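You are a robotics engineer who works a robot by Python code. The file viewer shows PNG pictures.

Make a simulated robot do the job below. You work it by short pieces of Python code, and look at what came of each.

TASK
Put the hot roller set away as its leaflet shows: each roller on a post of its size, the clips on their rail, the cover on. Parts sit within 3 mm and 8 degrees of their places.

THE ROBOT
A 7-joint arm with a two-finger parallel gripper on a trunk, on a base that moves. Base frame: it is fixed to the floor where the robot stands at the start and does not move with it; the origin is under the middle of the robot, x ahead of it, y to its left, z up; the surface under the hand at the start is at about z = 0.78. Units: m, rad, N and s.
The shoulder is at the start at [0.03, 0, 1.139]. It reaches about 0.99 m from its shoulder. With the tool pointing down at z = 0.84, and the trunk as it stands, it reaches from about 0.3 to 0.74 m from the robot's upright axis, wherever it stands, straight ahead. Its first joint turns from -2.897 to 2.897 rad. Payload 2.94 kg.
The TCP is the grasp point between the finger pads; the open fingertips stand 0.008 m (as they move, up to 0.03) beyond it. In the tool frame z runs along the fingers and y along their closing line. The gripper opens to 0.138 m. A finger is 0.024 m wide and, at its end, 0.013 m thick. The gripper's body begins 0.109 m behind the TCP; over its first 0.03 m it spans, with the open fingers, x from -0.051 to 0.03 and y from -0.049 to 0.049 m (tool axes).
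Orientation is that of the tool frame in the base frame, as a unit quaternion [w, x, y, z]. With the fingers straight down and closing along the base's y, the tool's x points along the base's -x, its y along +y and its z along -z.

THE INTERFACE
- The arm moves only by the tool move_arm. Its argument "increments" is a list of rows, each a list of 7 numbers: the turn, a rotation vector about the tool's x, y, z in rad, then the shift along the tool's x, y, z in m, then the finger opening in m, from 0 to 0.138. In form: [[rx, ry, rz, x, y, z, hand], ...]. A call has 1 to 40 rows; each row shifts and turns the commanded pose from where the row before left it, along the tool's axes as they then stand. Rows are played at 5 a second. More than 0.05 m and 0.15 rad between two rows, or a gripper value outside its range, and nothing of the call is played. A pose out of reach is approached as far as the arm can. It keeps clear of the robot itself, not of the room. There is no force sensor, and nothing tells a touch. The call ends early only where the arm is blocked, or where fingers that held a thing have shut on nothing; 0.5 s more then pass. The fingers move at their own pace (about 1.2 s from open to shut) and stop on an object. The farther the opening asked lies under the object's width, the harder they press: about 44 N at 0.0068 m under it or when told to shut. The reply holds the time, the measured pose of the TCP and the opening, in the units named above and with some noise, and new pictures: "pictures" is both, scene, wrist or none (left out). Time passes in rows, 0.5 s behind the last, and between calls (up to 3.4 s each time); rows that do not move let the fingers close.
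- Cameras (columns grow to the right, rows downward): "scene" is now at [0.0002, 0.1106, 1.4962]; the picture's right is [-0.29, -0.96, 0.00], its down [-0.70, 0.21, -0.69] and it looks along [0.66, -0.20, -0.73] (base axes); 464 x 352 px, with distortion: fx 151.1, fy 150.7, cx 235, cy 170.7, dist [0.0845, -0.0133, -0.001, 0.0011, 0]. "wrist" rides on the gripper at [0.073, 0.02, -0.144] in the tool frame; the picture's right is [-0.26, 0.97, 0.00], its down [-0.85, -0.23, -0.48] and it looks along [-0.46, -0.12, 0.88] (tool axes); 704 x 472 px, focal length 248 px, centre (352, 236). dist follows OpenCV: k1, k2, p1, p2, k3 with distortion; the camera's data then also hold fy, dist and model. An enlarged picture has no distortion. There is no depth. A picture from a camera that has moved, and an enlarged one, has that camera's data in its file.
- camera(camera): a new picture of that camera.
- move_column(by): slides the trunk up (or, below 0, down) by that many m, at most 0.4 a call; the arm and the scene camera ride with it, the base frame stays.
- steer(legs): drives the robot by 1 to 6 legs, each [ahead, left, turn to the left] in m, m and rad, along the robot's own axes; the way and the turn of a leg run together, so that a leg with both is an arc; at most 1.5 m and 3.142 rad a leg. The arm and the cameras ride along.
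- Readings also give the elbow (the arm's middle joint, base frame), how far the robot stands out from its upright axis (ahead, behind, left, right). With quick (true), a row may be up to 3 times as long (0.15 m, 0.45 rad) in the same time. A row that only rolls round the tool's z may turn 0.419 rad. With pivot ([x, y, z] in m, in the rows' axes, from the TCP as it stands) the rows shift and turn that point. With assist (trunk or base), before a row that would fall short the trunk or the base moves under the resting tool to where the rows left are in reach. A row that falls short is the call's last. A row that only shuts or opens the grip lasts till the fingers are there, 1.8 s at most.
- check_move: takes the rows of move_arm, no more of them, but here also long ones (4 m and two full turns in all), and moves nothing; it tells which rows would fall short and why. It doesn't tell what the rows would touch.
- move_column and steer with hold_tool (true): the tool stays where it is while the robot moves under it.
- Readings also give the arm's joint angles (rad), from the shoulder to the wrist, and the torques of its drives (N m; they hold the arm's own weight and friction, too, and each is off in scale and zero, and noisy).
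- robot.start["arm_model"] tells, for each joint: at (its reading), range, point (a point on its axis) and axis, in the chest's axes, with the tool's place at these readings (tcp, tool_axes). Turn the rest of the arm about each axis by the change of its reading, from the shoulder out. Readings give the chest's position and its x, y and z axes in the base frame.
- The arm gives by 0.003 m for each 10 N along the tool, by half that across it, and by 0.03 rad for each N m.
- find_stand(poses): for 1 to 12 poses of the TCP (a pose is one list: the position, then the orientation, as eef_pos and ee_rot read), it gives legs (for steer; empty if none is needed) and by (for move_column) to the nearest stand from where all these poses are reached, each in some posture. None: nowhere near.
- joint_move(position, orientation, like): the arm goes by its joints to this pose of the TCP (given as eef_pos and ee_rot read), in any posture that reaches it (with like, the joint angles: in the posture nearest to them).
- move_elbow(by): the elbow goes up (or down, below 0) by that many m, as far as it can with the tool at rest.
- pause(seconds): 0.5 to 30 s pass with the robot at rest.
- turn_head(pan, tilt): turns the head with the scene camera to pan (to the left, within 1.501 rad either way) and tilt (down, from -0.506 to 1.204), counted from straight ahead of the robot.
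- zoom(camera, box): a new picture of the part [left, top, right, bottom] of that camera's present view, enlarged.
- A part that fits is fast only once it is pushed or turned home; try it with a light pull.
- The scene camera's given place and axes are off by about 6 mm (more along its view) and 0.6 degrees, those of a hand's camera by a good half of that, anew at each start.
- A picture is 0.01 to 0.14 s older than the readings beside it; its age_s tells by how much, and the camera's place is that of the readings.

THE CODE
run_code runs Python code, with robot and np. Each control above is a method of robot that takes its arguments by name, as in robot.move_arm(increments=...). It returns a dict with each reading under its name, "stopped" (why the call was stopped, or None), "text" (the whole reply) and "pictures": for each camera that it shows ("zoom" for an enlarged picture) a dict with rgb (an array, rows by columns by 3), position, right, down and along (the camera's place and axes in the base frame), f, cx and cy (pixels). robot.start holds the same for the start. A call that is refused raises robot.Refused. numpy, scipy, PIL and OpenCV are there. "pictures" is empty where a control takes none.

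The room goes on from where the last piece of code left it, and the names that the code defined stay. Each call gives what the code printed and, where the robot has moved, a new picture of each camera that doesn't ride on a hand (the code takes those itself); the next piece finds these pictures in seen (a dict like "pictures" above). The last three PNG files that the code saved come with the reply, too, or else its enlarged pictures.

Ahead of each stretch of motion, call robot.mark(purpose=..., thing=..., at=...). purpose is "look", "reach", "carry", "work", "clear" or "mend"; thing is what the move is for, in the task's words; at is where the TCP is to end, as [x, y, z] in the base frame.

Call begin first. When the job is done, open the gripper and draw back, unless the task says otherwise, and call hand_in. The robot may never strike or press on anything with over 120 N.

Request:
begin()

```text
The code runs in /workdir/runs/start0.
time_s: 0.0
eef_pos: [0.4284, -0.0564, 1.0723]
ee_rot: [0.0, 0.0, 1.0, 0.001]
finger_gap: 0.1383
joint angles: [0.124, 0.138, -0.016, 1.962, 0.002, 1.044, -0.141]
joint torques: [2.1, -10.59, 0.44, -9.31, -0.13, -0.02, 0.05]
elbow: [0.1127, -0.0121, 1.4913]
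trunk travel left (down, up): [-0.359, 0.095]
robot x, y, heading: [-0.0035, 0.0023, -0.001]
stands out: [0.48, 0.283, 0.283, 0.283]
chest position: [0.0011, -0.0004, 1.1384]
chest axes: [[1.0, 0.0, 0.0], [0.0, 1.0, 0.0], [0.0, 0.0, 1.0]]
head pan, tilt: [-0.295, 0.815]
at 0 s; pictures: scene
```

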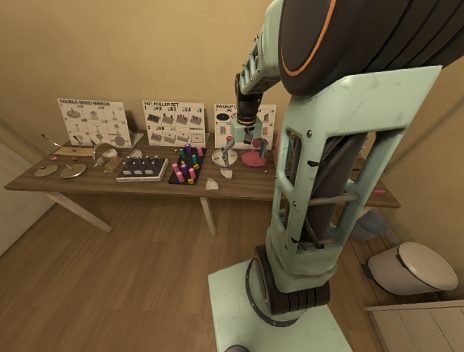

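```python
from PIL import Image
import json
print(robot.start.keys())
print(robot.start['text'])
print(robot.start['arm_model'])
def save(p,name,scale=1):
    im=Image.fromarray(p['rgb'])
    if scale!=1: im=im.resize((int(im.width*scale),int(im.height*scale)),Image.LANCZOS)
    im.save(name)
r=robot.zoom(camera='scene',box=[138,95,212,152]); z1=r['pictures']['zoom']; print(z1['rgb'].shape,{k:v for k,v in z1.items() if k!='rgb'})
save(z1,'a.png',2)
r=robot.zoom(camera='scene',box=[108,132,228,202]); z2=r['pictures']['zoom']; save(z2,'b.png',2)
r=robot.camera(camera='wrist'); w0=r['pictures']['wrist']; save(w0,'c.png',1.5)
print({k:v for k,v in w0.items() if k!='rgb'})
```

```text
dict_keys(['stopped', 'text', 'time_s', 'eef_pos', 'ee_rot', 'finger_gap', 'joint angles', 'joint torques', 'elbow', 'trunk travel left (down, up)', 'robot x, y, heading', 'stands out', 'chest position', 'chest axes', 'head pan, tilt', 'pictures', 'arm_model'])
time_s: 0.0
eef_pos: [0.4284, -0.0564, 1.0723]
ee_rot: [0.0, 0.0, 1.0, 0.001]
finger_gap: 0.1383
joint angles: [0.124, 0.138, -0.016, 1.962, 0.002, 1.044, -0.141]
joint torques: [2.1, -10.59, 0.44, -9.31, -0.13, -0.02, 0.05]
elbow: [0.1127, -0.0121, 1.4913]
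trunk travel left (down, up): [-0.359, 0.095]
robot x, y, heading: [-0.0035, 0.0023, -0.001]
stands out: [0.48, 0.283, 0.283, 0.283]
chest position: [0.0011, -0.0004, 1.1384]
chest axes: [[1.0, 0.0, 0.0], [0.0, 1.0, 0.0], [0.0, 0.0, 1.0]]
head pan, tilt: [-0.295, 0.815]
{'at': [0.12374, 0.13718, -0.01641, 1.96105, 0.00262, 1.04336, -0.1412], 'range': [[-2.86234, 2.86234], [-1.46608, 2.05949], [-2.56563, 2.56563], [0.03491, 2.56563], [-2.86234, 2.86234], [-2.00713, 2.00713], [-3.00197, 3.00197]], 'point': [[0.03, 0.0, -0.14], [0.03, 0.0, 0.0], [0.0447, -0.0018, 0.107], [0.1124, -0.0108, 0.3519], [0.2253, -0.0268, 0.3251], [0.4289, -0.0557, 0.2053], [0.4289, -0.0557, 0.1353]], 'axis': [[0.0, 0.0, -1.0], [0.1234, 0.9924, 0.0], [0.1357, -0.0169, 0.9906], [0.1395, 0.9902, -0.0022], [0.8555, -0.1216, -0.5033], [0.1408, 0.99, 0.0], [0.0, 0.0, -1.0]], 'slides': [False, False, False, False, False, False, False], 'tcp': [0.4289, -0.0557, -0.0667], 'tool_axes': [[-1.0, 0.0, 0.0], [0.0, 1.0, 0.0], [0.0, 0.0, -1.0]]}
(354, 464, 3) {'position': array([2.0000e-04, 1.1060e-01, 1.4962e+00]), 'right': array([-0.2905, -0.9569,  0.    ]), 'down': array([-0.6967,  0.2115, -0.6854]), 'along': array([ 0.6559, -0.1991, -0.7281]), 'f': 954.5, 'cx': 600.7, 'cy': 468.8, 'age_s': 0.044}
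{'position': array([ 0.3563, -0.0354,  1.2167]), 'right': array([ 2.632e-01,  9.648e-01, -8.000e-04]), 'down': array([ 0.8488, -0.2311,  0.4756]), 'along': array([ 0.4586, -0.1258, -0.8797]), 'f': 248.0, 'cx': 352.0, 'cy': 236.0, 'age_s': 0.026}
at 0 s; pictures: a.png, b.png, c.png
```

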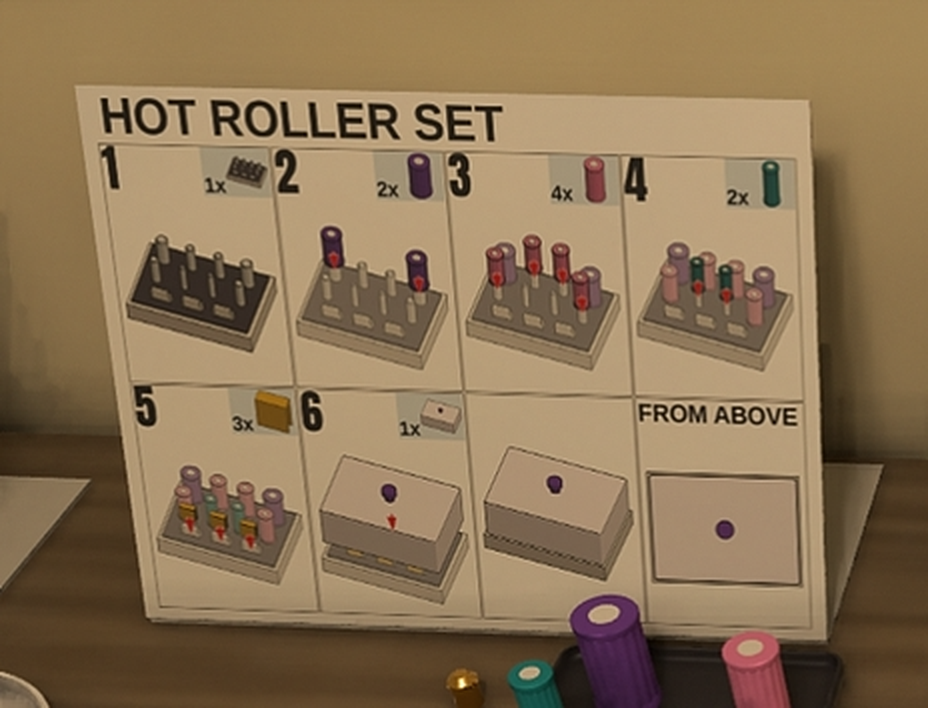

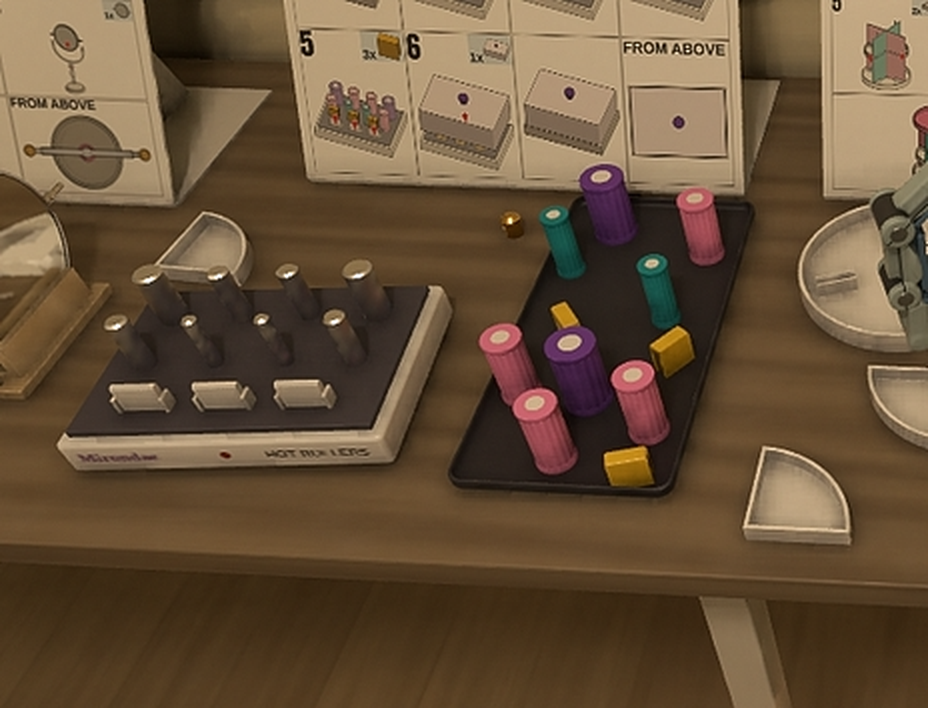

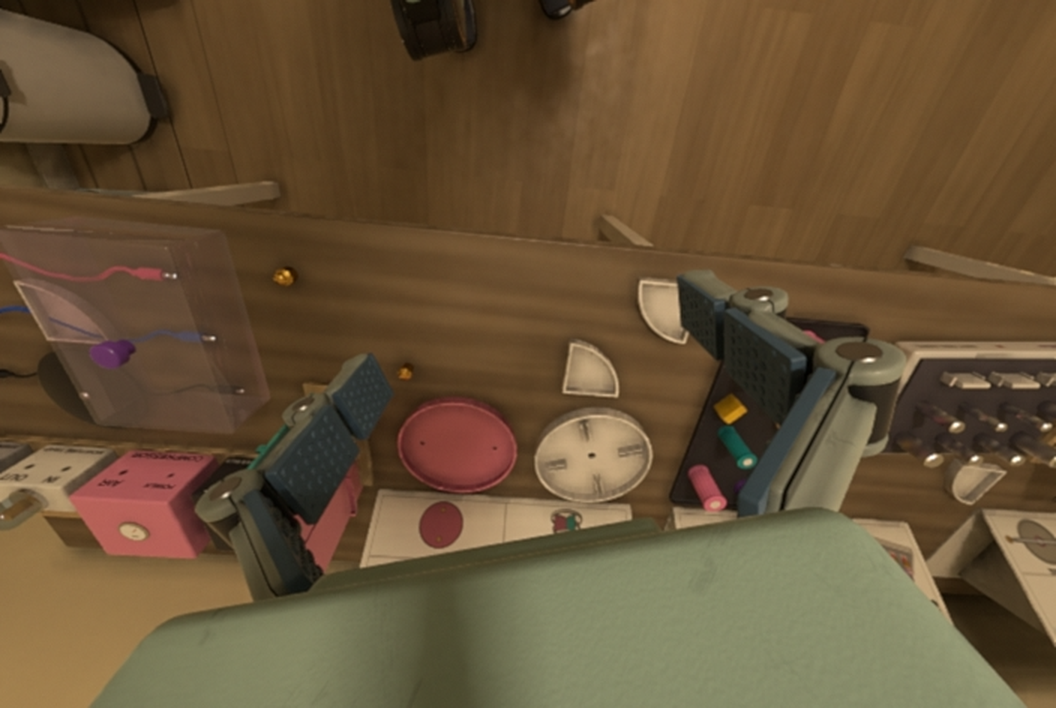

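```python
def Z(cam,box,name=None,scale=2):
    r=robot.zoom(camera=cam,box=[int(b) for b in box]); p=r['pictures']['zoom']
    if name: save(p,name,scale)
    return p
z3=Z('scene',[143,104,179,131],'a.png')
z4=Z('scene',[143,122,179,149],'b.png')
z5=Z('wrist',[0,120,240,320],'c.png',1.5)
```

```text
at 0 s; pictures: a.png, b.png, c.png
```

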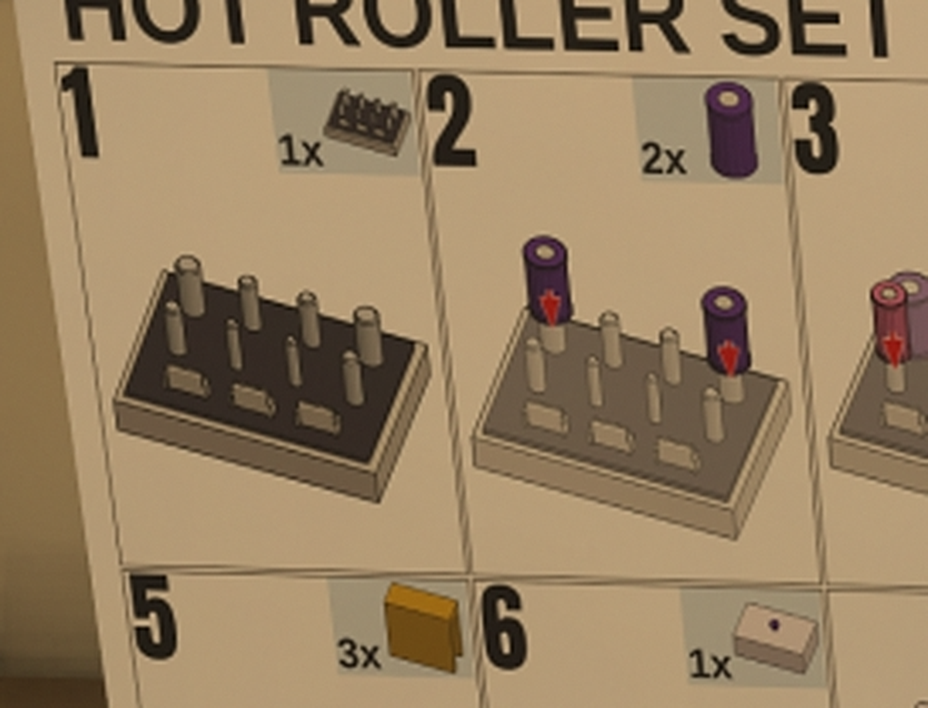

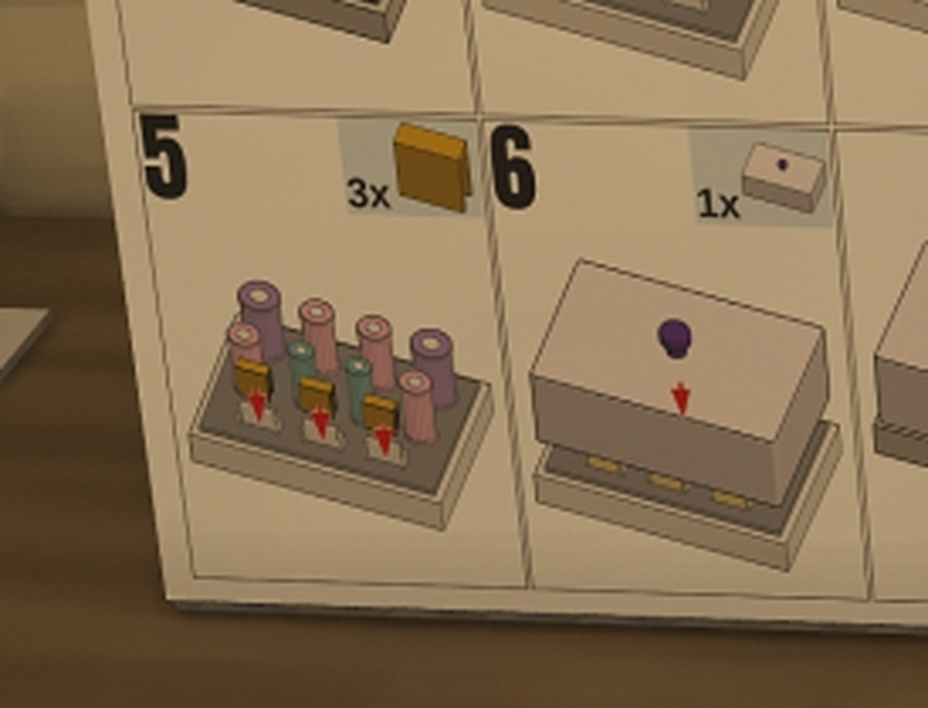

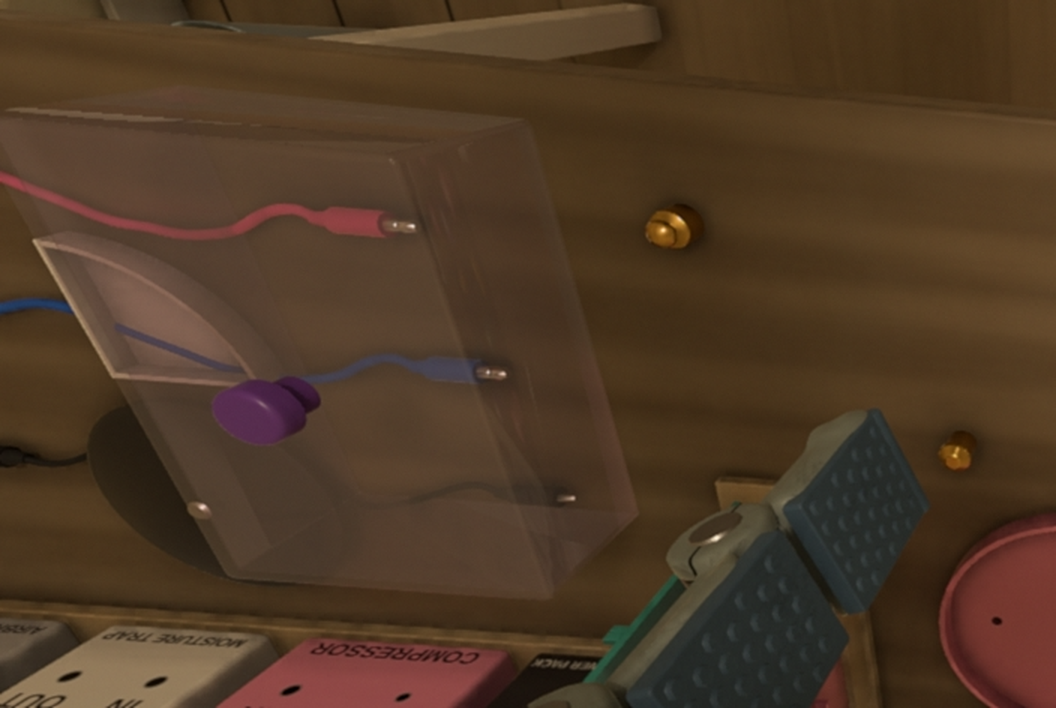

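```python
import cv2
from scipy.spatial.transform import Rotation as Rot
np.set_printoptions(precision=4,suppress=True,linewidth=160)
def ray(p,u,v):
    d=np.array(p['along'])+np.array(p['right'])*(u-p['cx'])/p['f']+np.array(p['down'])*(v-p['cy'])/p['f']
    return np.array(p['position'],float),d/np.linalg.norm(d)
def onz(p,u,v,z,s=1):
    o,d=ray(p,(u+.5)/s-.5,(v+.5)/s-.5); return o+d*(z-o[2])/d[2]
def proj(p,X):
    X=np.array(X,float)-np.array(p['position']); 
    w=X@np.array(p['along'])
    return np.stack([p['cx']+p['f']*(X@np.array(p['right']))/w,p['cy']+p['f']*(X@np.array(p['down']))/w],-1)
def tri(obs):
    A=np.zeros((3,3));b=np.zeros(3);R=[]
    for p,u,v,s in obs:
        o,d=ray(p,(u+.5)/s-.5,(v+.5)/s-.5);M=np.eye(3)-np.outer(d,d);A+=M;b+=M@o;R.append((o,M))
    X=np.linalg.solve(A,b)
    return X,[round(float(np.linalg.norm(M@(X-o))),4) for o,M in R]
print('cover bottom', [onz(z5,u,v,0.78,1.5) for u,v in [(525,122),(636,515),(180,90),(340,505)]])
for h in (0.85,0.86,0.87,0.88): print(h,[onz(z5,u,v,h,1.5) for u,v in [(393,158),(552,598),(230,575)]])
print('base',[onz(z2,u,v,0.78,2) for u,v in [(75,470),(390,467),(453,318)]])
print('tray',[onz(z2,u,v,0.785,2) for u,v in [(450,482),(675,490),(755,203),(575,195)]])
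print('table edge',[onz(z2,u,v,0.78,2) for u,v in [(0,540),(900,582)]],[onz(w0,u,v,0.78,1.5) for u,v in [(0,190),(1050,285)]])
print(tri([(z2,695,198,2),(w0,715,504,1.5)]))
print(tri([(z2,653,264,2),(w0,746,461,1.5)]))
print(tri([(z2,744,528,2),(w0,703,282,1.5)]))
print(tri([(z2,852,535,2),(w0,640,280,1.5)]))
sA=Z('scene',[112,150,172,186],'a.png')
sB=Z('scene',[162,140,214,188],'b.png')
sC=Z('scene',[200,110,464,260],'c.png')
```

```text
cover bottom [array([ 0.3407, -0.3907,  0.78  ]), array([ 0.556 , -0.4727,  0.78  ]), array([ 0.2852, -0.5388,  0.78  ]), array([ 0.5028, -0.6402,  0.78  ])]
0.85 [array([ 0.3412, -0.3953,  0.85  ]), array([ 0.5597, -0.4777,  0.85  ]), array([ 0.5014, -0.6324,  0.85  ])]
0.86 [array([ 0.3416, -0.3855,  0.86  ]), array([ 0.5541, -0.4657,  0.86  ]), array([ 0.4974, -0.6161,  0.86  ])]
0.87 [array([ 0.342 , -0.3757,  0.87  ]), array([ 0.5486, -0.4536,  0.87  ]), array([ 0.4935, -0.5999,  0.87  ])]
0.88 [array([ 0.3424, -0.3658,  0.88  ]), array([ 0.543 , -0.4416,  0.88  ]), array([ 0.4895, -0.5836,  0.88  ])]
base [array([0.7595, 0.5965, 0.78  ]), array([0.6936, 0.3695, 0.78  ]), array([0.8496, 0.3231, 0.78  ])]
tray [array([0.6607, 0.3247, 0.785 ]), array([0.6047, 0.166 , 0.785 ]), array([0.9232, 0.0531, 0.785 ]), array([0.9838, 0.2118, 0.785 ])]
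table edge [array([0.7037, 0.6352, 0.78  ]), array([0.4814, 0.0265, 0.78  ])] [array([ 0.24  , -0.5946,  0.78  ]), array([0.658 , 0.5369, 0.78  ])]
(array([0.8541, 0.1059, 0.8518]), [0.0022, 0.0022])
(array([0.7807, 0.1489, 0.8509]), [0.0022, 0.0022])
(array([0.5317, 0.1211, 0.8125]), [0.0022, 0.0022])
(array([0.5104, 0.0524, 0.8077]), [0.0005, 0.0005])
at 0 s; pictures: a.png, b.png, c.png
```

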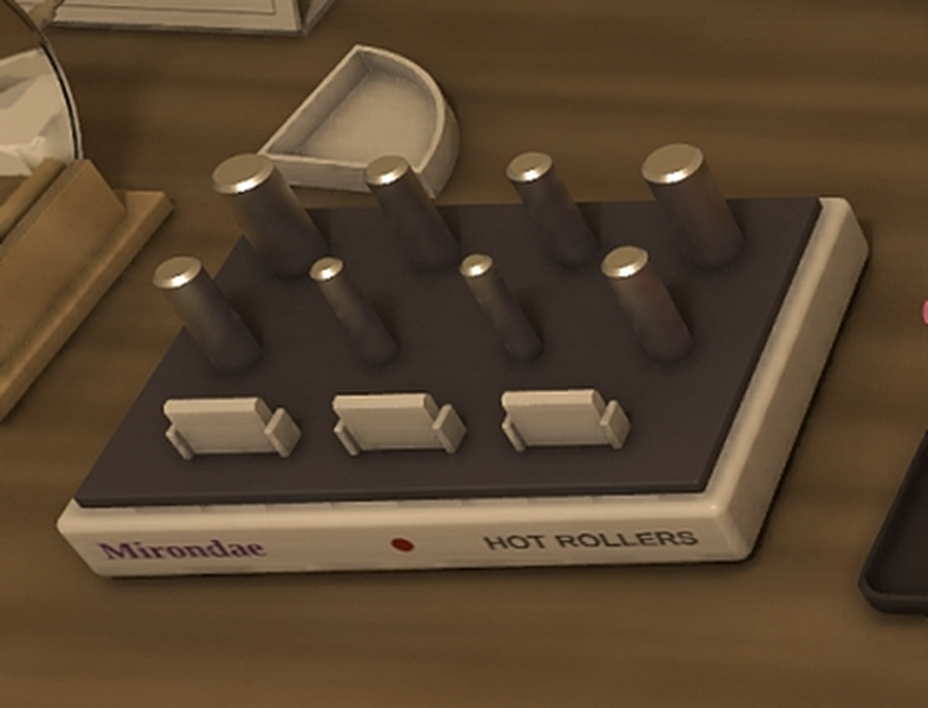

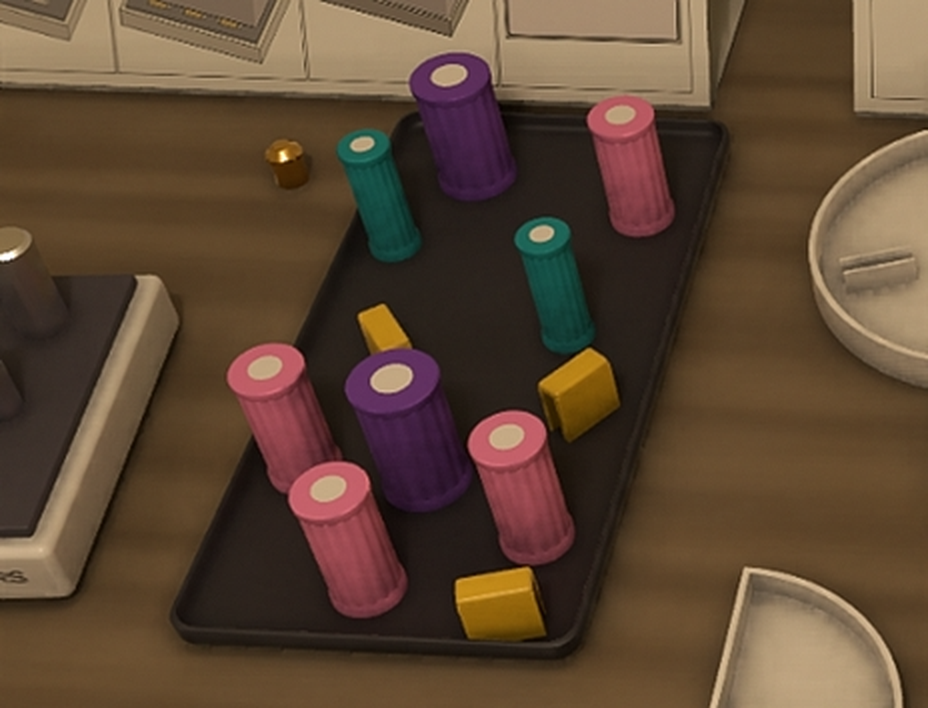

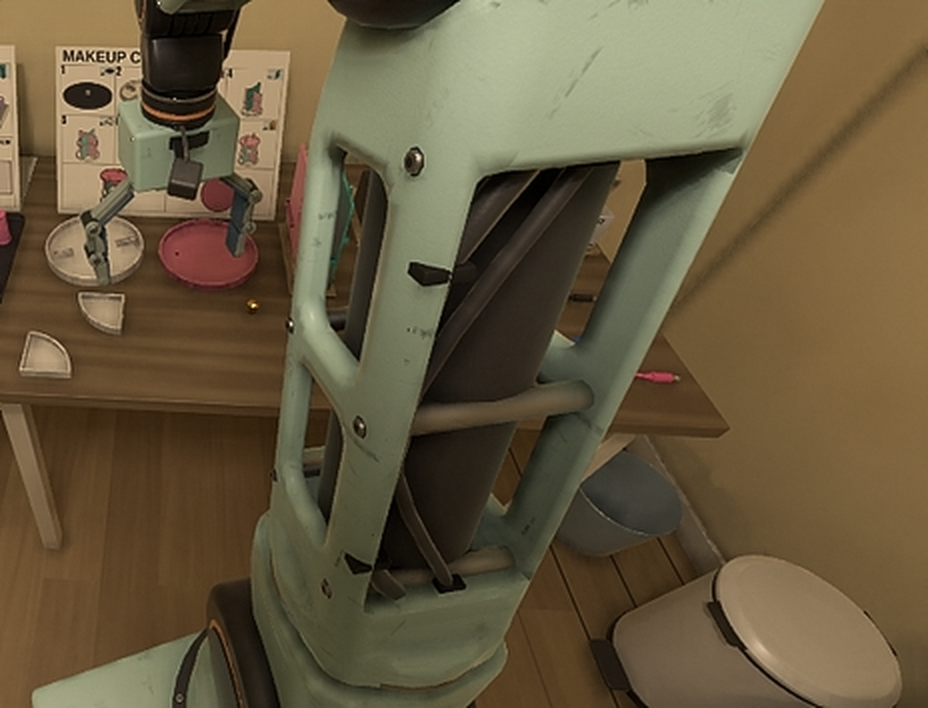

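```python
sD=Z('scene',[0,130,290,352],'a.png')
wA=Z('wrist',[584,200,704,340],'b.png',1.5)
wB=Z('wrist',[0,140,190,300],'c.png',1.5)
print('leg feet (wrist):',onz(w0,607,218,0,1.5),onz(w0,912,255,0,1.5),onz(w0,275,190,0,1.5))
```

```text
leg feet (wrist): [0.5911 0.1528 0.    ] [0.9646 1.0892 0.    ] [ 0.2498 -0.7957  0.    ]
at 0 s; pictures: a.png, b.png, c.png
```

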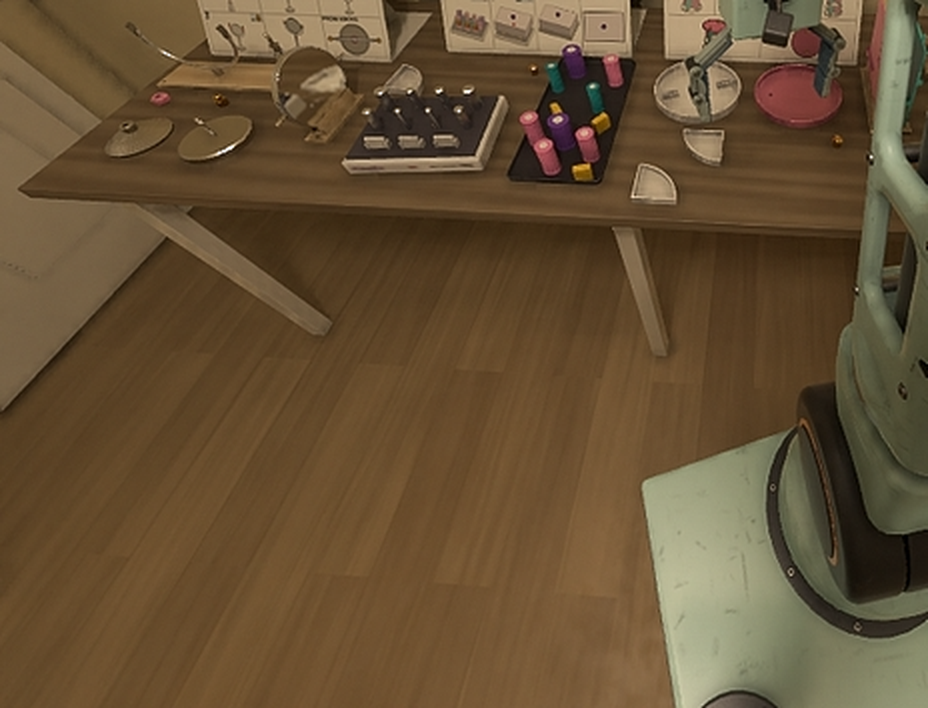

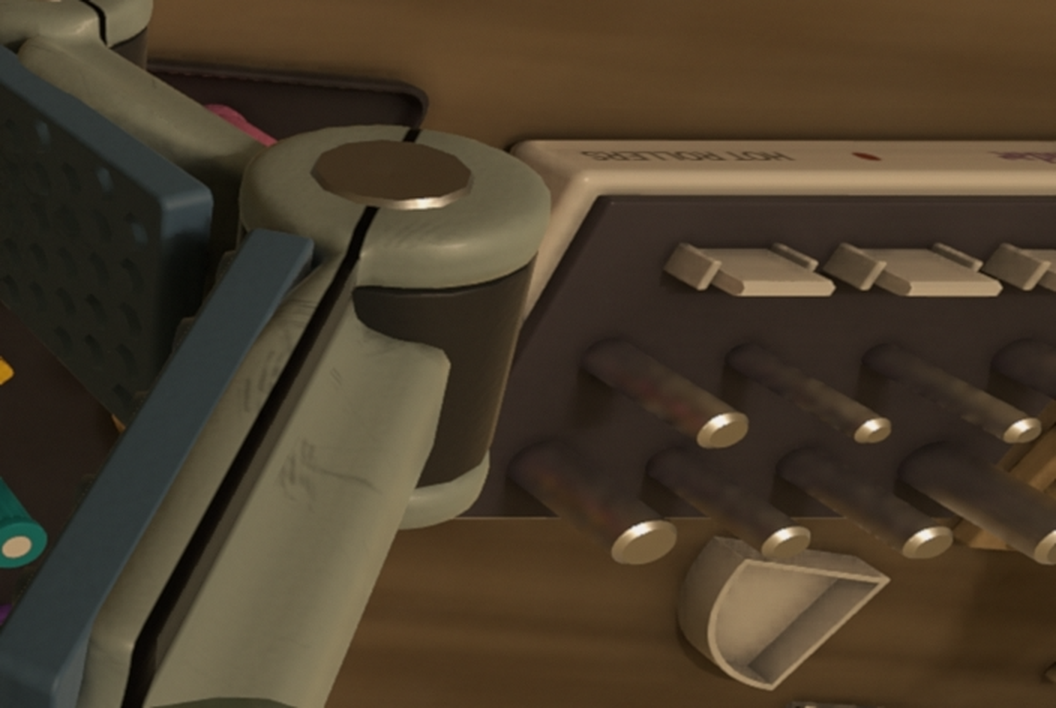

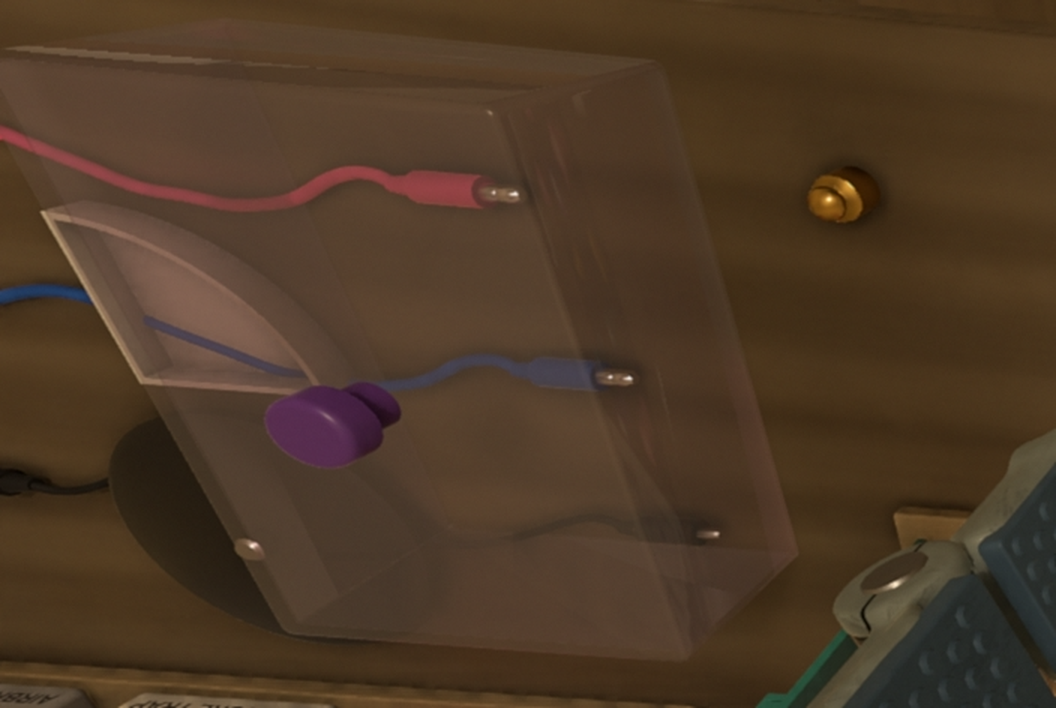

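```python
post_sA={'B0':(242,172),'B1':(388,169),'B2':(530,165),'B3':(672,161),'F0':(176,271),'F1':(326,268),'F2':(476,264),'F3':(625,260)}
post_wA={'B1':(928,542),'B2':(786,542),'B3':(644,542),'F1':(1022,431),'F2':(873,431),'F3':(723,430)}
for k in post_wA: print(k,tri([(sA,*post_sA[k],2),(wA,*post_wA[k],1.5)]))
P0={k:onz(sA,*post_sA[k],0.862,2) for k in post_sA}
for k in P0: print(k,P0[k])
rol_sB={'V1':(449,76),'T1':(363,144),'K1':(620,115),'T2':(542,234),'K2':(264,368),'V2':(391,378),'K3':(506,437),'K4':(328,488)}
R0={k:onz(sB,*rol_sB[k],0.851,2) for k in rol_sB}
for k in R0: print(k,R0[k])
for k,uv in {'C1':(378,322),'C2':(573,373),'C3':(497,585)}.items(): print(k,onz(sB,*uv,0.815,2))
th=-0.352
nv=np.array([np.cos(th),np.sin(th)]);tv=np.array([-np.sin(th),np.cos(th)])
for k,v in {**P0,**R0}.items(): print(k,round(v[:2]@nv,3),round(v[:2]@tv,3))
print('legs',[(onz(sD,u,v,0,2)[:2]@nv,onz(sD,u,v,0,2)[:2]@tv) for u,v in [(660,357),(320,336)]])
print('edge',[(onz(sD,u,v,.78,2)[:2]@nv,onz(sD,u,v,.78,2)[:2]@tv) for u,v in [(20,189),(860,230)]])
def Rdown(yaw):
    return Rot.from_euler('z',yaw).as_matrix()@np.diag([-1.,1,-1])
def quat(R):
    q=Rot.from_matrix(R).as_quat(); return [float(q[3]),float(q[0]),float(q[1]),float(q[2])]
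def qR(q): return Rot.from_quat([q[1],q[2],q[3],q[0]]).as_matrix()
poses=[[*map(float,R0[k][:2]),z,*quat(Rdown(th))] for k in ('V1','K1','K4') for z in (0.85,0.97)]+[[*map(float,P0[k][:2]),z,*quat(Rdown(th))] for k in ('B0','B3') for z in (0.87,0.97)]
print(robot.find_stand(poses=poses))
```

```text
B1 (array([0.8463, 0.468 , 0.8701]), [0.0009, 0.0009])
B2 (array([0.8329, 0.4173, 0.8701]), [0.0012, 0.0012])
B3 (array([0.8193, 0.3665, 0.8701]), [0.0014, 0.0014])
F1 (array([0.7968, 0.4836, 0.8689]), [0.0008, 0.0008])
F2 (array([0.7819, 0.4316, 0.8699]), [0.0009, 0.0009])
F3 (array([0.7673, 0.3801, 0.8706]), [0.0012, 0.0012])
B0 [0.873  0.5256 0.862 ]
B1 [0.8588 0.473  0.862 ]
B2 [0.8456 0.4217 0.862 ]
B3 [0.8324 0.3703 0.862 ]
F0 [0.8209 0.54   0.862 ]
F1 [0.8068 0.4881 0.862 ]
F2 [0.7932 0.4361 0.862 ]
F3 [0.7797 0.3842 0.862 ]
V1 [0.9111 0.1792 0.851 ]
T1 [0.8708 0.2211 0.851 ]
K1 [0.858 0.106 0.851]
T2 [0.7843 0.1499 0.851 ]
K2 [0.7332 0.2688 0.851 ]
V2 [0.712  0.2191 0.851 ]
K3 [0.6644 0.1774 0.851 ]
K4 [0.6566 0.2469 0.851 ]
C1 [0.7895 0.2283 0.815 ]
C2 [0.7319 0.1495 0.815 ]
C3 [0.6201 0.1928 0.815 ]
B0 0.638 0.794
B1 0.643 0.74
B2 0.648 0.687
B3 0.654 0.635
F0 0.584 0.79
F1 0.589 0.736
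F2 0.594 0.683
F3 0.599 0.629
V1 0.793 0.482
T1 0.741 0.508
K1 0.769 0.395
T2 0.685 0.411
K2 0.596 0.505
V2 0.593 0.451
K3 0.562 0.396
K4 0.531 0.458
legs [(np.float64(0.5007486996368591), np.float64(0.34278501550064533)), (np.float64(0.5036388130730555), np.float64(1.3433881175502556))]
edge [(np.float64(0.4408322189922137), np.float64(1.3743226900190662)), (np.float64(0.43998987948352863), np.float64(-0.07575753233643075))]
{'stopped': None, 'text': 'legs: [[0.45, 0.45, 0.0]]\nby: 0.0', 'legs': [[0.45, 0.45, 0.0]], 'by': 0.0, 'pictures': {}}
at 0 s; pictures: scene
```

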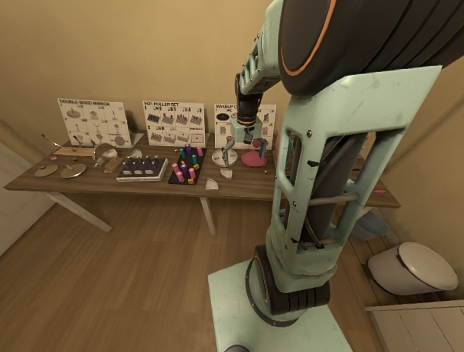

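```python
AM=robot.start['arm_model']
from scipy.optimize import least_squares
def fk(q,allp=False):
    R=np.eye(3);t=np.zeros(3);pts=[]
    for i in range(7):
        a=np.array(AM['axis'][i]);a/=np.linalg.norm(a);p=np.array(AM['point'][i])
        pts.append(R@p+t)
        Ri=Rot.from_rotvec(a*(q[i]-AM['at'][i])).as_matrix()
        t=R@(p-Ri@p)+t;R=R@Ri
    P=R@np.array(AM['tcp'])+t;RR=R@np.array(AM['tool_axes']).T
    return (P,RR,pts) if allp else (P,RR)
lo,hi=np.array(AM['range']).T
def ik(P,R,q0=None):
    q0=np.array(AM['at']) if q0 is None else q0
    def f(q):
        p,r=fk(q);return np.r_[p-P,0.3*Rot.from_matrix(r@R.T).as_rotvec(),1e-3*q[2]]
    s=least_squares(f,q0,bounds=(lo,hi));return s.x,np.linalg.norm(s.fun[:6])
for sn,st in [(0.14,0.53),(0.16,0.53)]:
    c=np.r_[sn*nv+st*tv,1.1384];Rc=Rot.from_euler('z',th).as_matrix()
    print(sn,st,c)
    for k,z in [('V1',0.86),('V1',0.99),('K1',0.99),('K4',0.86),('K4',1.0),('B0',0.97),('B0',0.88)]:
        X=np.r_[{**P0,**R0}[k][:2],z]
        q,e=ik(Rc.T@(X-c),Rc.T@Rdown(th));print(k,z,q,round(e,4))
print([onz(sD,643,483,z,2) for z in (0.2,0.3,0.4,0.5,0.6,0.7,0.8,0.9)])
```

```text
0.14 0.53 [0.3141 0.4492 1.1384]
V1 0.86 [ 0.0763  0.9918  0.      1.1963  0.      0.9534 -0.0763] 0.0
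V1 0.99 [ 0.0763  0.8222 -0.      1.1235  0.      1.1959 -0.0763] 0.0
K1 0.99 [ 0.2212  0.7855 -0.      1.1911  0.      1.165  -0.2212] 0.0
K4 0.86 [ 0.1966  0.4883 -0.      2.2485  0.      0.4048 -0.1964] 0.0
K4 1.0 [ 0.1965  0.1599 -0.      2.1709  0.      0.8108 -0.1964] 0.0
B0 0.97 [-0.5139  0.6017  0.      1.5833  0.      0.9565  0.514 ] 0.0
B0 0.88 [-0.5139  0.7463  0.      1.6253  0.      0.77    0.514 ] 0.0
0.16 0.53 [0.3329 0.4423 1.1384]
V1 0.86 [ 0.0789  0.9379  0.      1.307   0.      0.8967 -0.0788] 0.0
V1 0.99 [ 0.0789  0.7592  0.      1.2391  0.      1.1433 -0.0788] 0.0
K1 0.99 [ 0.2286  0.7268 -0.      1.2978  0.      1.117  -0.2286] 0.0
K4 0.86 [ 0.2078  0.4592 -0.      2.3121  0.      0.3703 -0.2076] 0.0
K4 1.0 [ 0.2077  0.113  -0.      2.2319  0.      0.7967 -0.2076] 0.0
B0 0.97 [-0.5328  0.56    0.      1.6562  0.      0.9254  0.5329] 0.0
B0 0.88 [-0.5328  0.7101  0.      1.6978  0.      0.7337  0.5329] 0.0
[array([0.2627, 0.23  , 0.2   ]), array([0.2425, 0.2208, 0.3   ]), array([0.2222, 0.2116, 0.4   ]), array([0.202 , 0.2024, 0.5   ]), array([0.1817, 0.1932, 0.6   ]), array([0.1614, 0.1839, 0.7   ]), array([0.1412, 0.1747, 0.8   ]), array([0.1209, 0.1655, 0.9   ])]
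at 0 s; pictures: none, as the robot has not moved
```

```python
def arc(frm,to):
    d=Rot.from_euler('z',-frm[2]).apply([to[0]-frm[0],to[1]-frm[1],0])[:2];a=to[2]-frm[2]
    if abs(a)<1e-6: return [float(d[0]),float(d[1]),0.]
    V=np.array([[np.sin(a),-(1-np.cos(a))],[1-np.cos(a),np.sin(a)]])/a
    w=np.linalg.solve(V,d);return [float(w[0]),float(w[1]),float(a)]
leg=arc([0.001,0,0],[0.314,0.449,th]);print(leg)
robot.mark(purpose='reach',thing='large purple roller',at=[0.696,0.249,1.072])
r=robot.steer(legs=[leg]);print(r['text'])
last=r
r=robot.camera(camera='wrist');w1=r['pictures']['wrist'];save(w1,'c.png',1.5);print(r['text'],r.keys())
```

```text
[0.23073747697369112, 0.4994423231986815, -0.352]
time_s: 5.1
eef_pos: [0.6974, 0.253, 1.072]
ee_rot: [0.0, 0.173, 0.985, 0.0]
finger_gap: 0.1383
joint angles: [0.124, 0.138, -0.016, 1.962, 0.003, 1.044, -0.141]
joint torques: [2.16, -11.1, 0.38, -9.49, -0.16, -0.01, 0.09]
elbow: [0.4138, 0.3997, 1.4902]
trunk travel left (down, up): [-0.359, 0.095]
robot x, y, heading: [0.3134, 0.4511, -0.35]
stands out: [0.48, 0.283, 0.283, 0.283]
chest position: [0.3121, 0.4514, 1.1382]
chest axes: [[0.9399, -0.3415, -0.0001], [0.3415, 0.9399, -0.0002], [0.0002, 0.0001, 1.0]]
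head pan, tilt: [-0.295, 0.815]
taken dict_keys(['stopped', 'text', 'taken', 'pictures'])
at 5 s; pictures: scene, c.png
```

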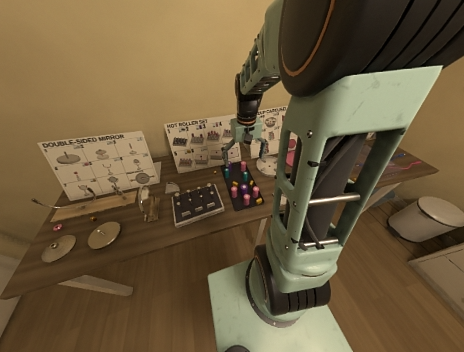

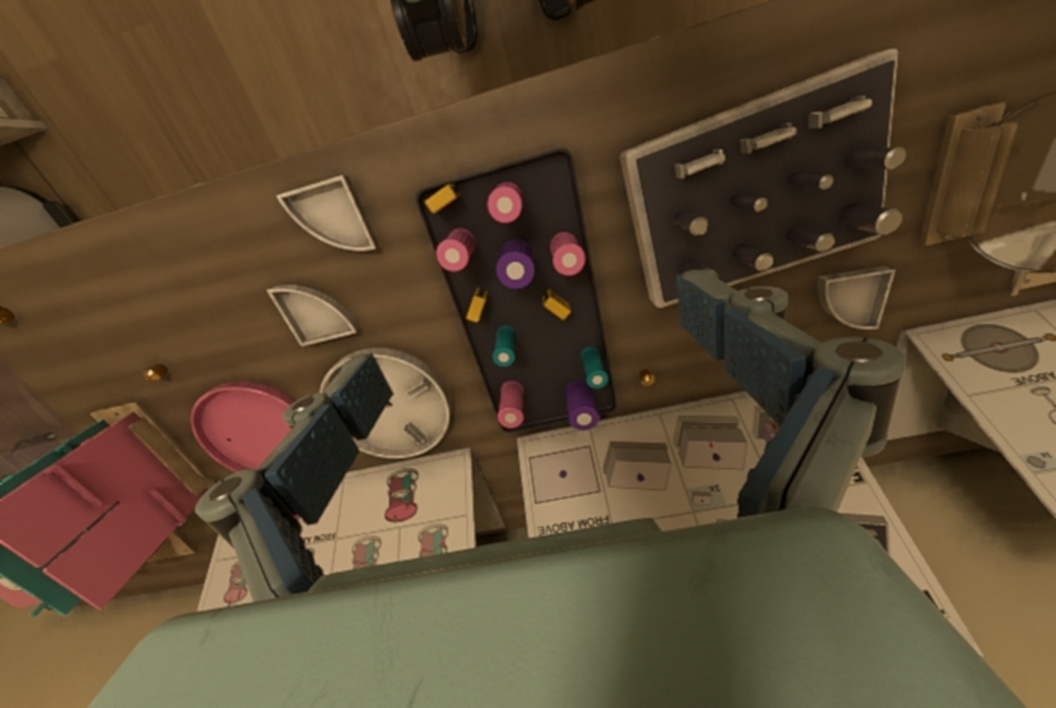

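```python
w1t=Z('wrist',[270,90,420,295],'a.png',1.5)
w1b=Z('wrist',[405,25,615,210],'b.png',1.5)
s1b=Z('scene',[166,178,230,228],'c.png')
s1t=Z('scene',[212,156,276,214],'d.png')
for p in (w1t,w1b,s1b,s1t): print(p['rgb'].shape,{k:v for k,v in p.items() if k!='rgb'})
```

```text
(472, 704, 3) {'position': array([0.6352, 0.2951, 1.2159]), 'right': array([0.5766, 0.817 , 0.    ]), 'down': array([ 0.7181, -0.5068,  0.4769]), 'along': array([ 0.3898, -0.275 , -0.8789]), 'f': 570.9, 'cx': 368.1, 'cy': 336.2, 'age_s': 0.029}
(472, 704, 3) {'position': array([0.6352, 0.2951, 1.2159]), 'right': array([0.5766, 0.817 , 0.    ]), 'down': array([ 0.7181, -0.5068,  0.4769]), 'along': array([ 0.3898, -0.275 , -0.8789]), 'f': 632.6, 'cx': -51.1, 'cy': 538.3, 'age_s': 0.029}
(354, 464, 3) {'position': array([0.3508, 0.5548, 1.4962]), 'right': array([-0.5998, -0.8002,  0.0002]), 'down': array([-0.5827,  0.4366, -0.6854]), 'along': array([ 0.5483, -0.4112, -0.7282]), 'f': 1078.5, 'cx': 492.4, 'cy': -51.6, 'age_s': 0.047}
(354, 464, 3) {'position': array([0.3508, 0.5548, 1.4962]), 'right': array([-0.5998, -0.8002,  0.0002]), 'down': array([-0.5827,  0.4366, -0.6854]), 'along': array([ 0.5483, -0.4112, -0.7282]), 'f': 925.4, 'cx': 177.6, 'cy': 90.1, 'age_s': 0.047}
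at 5 s; pictures: b.png, c.png, d.png
```

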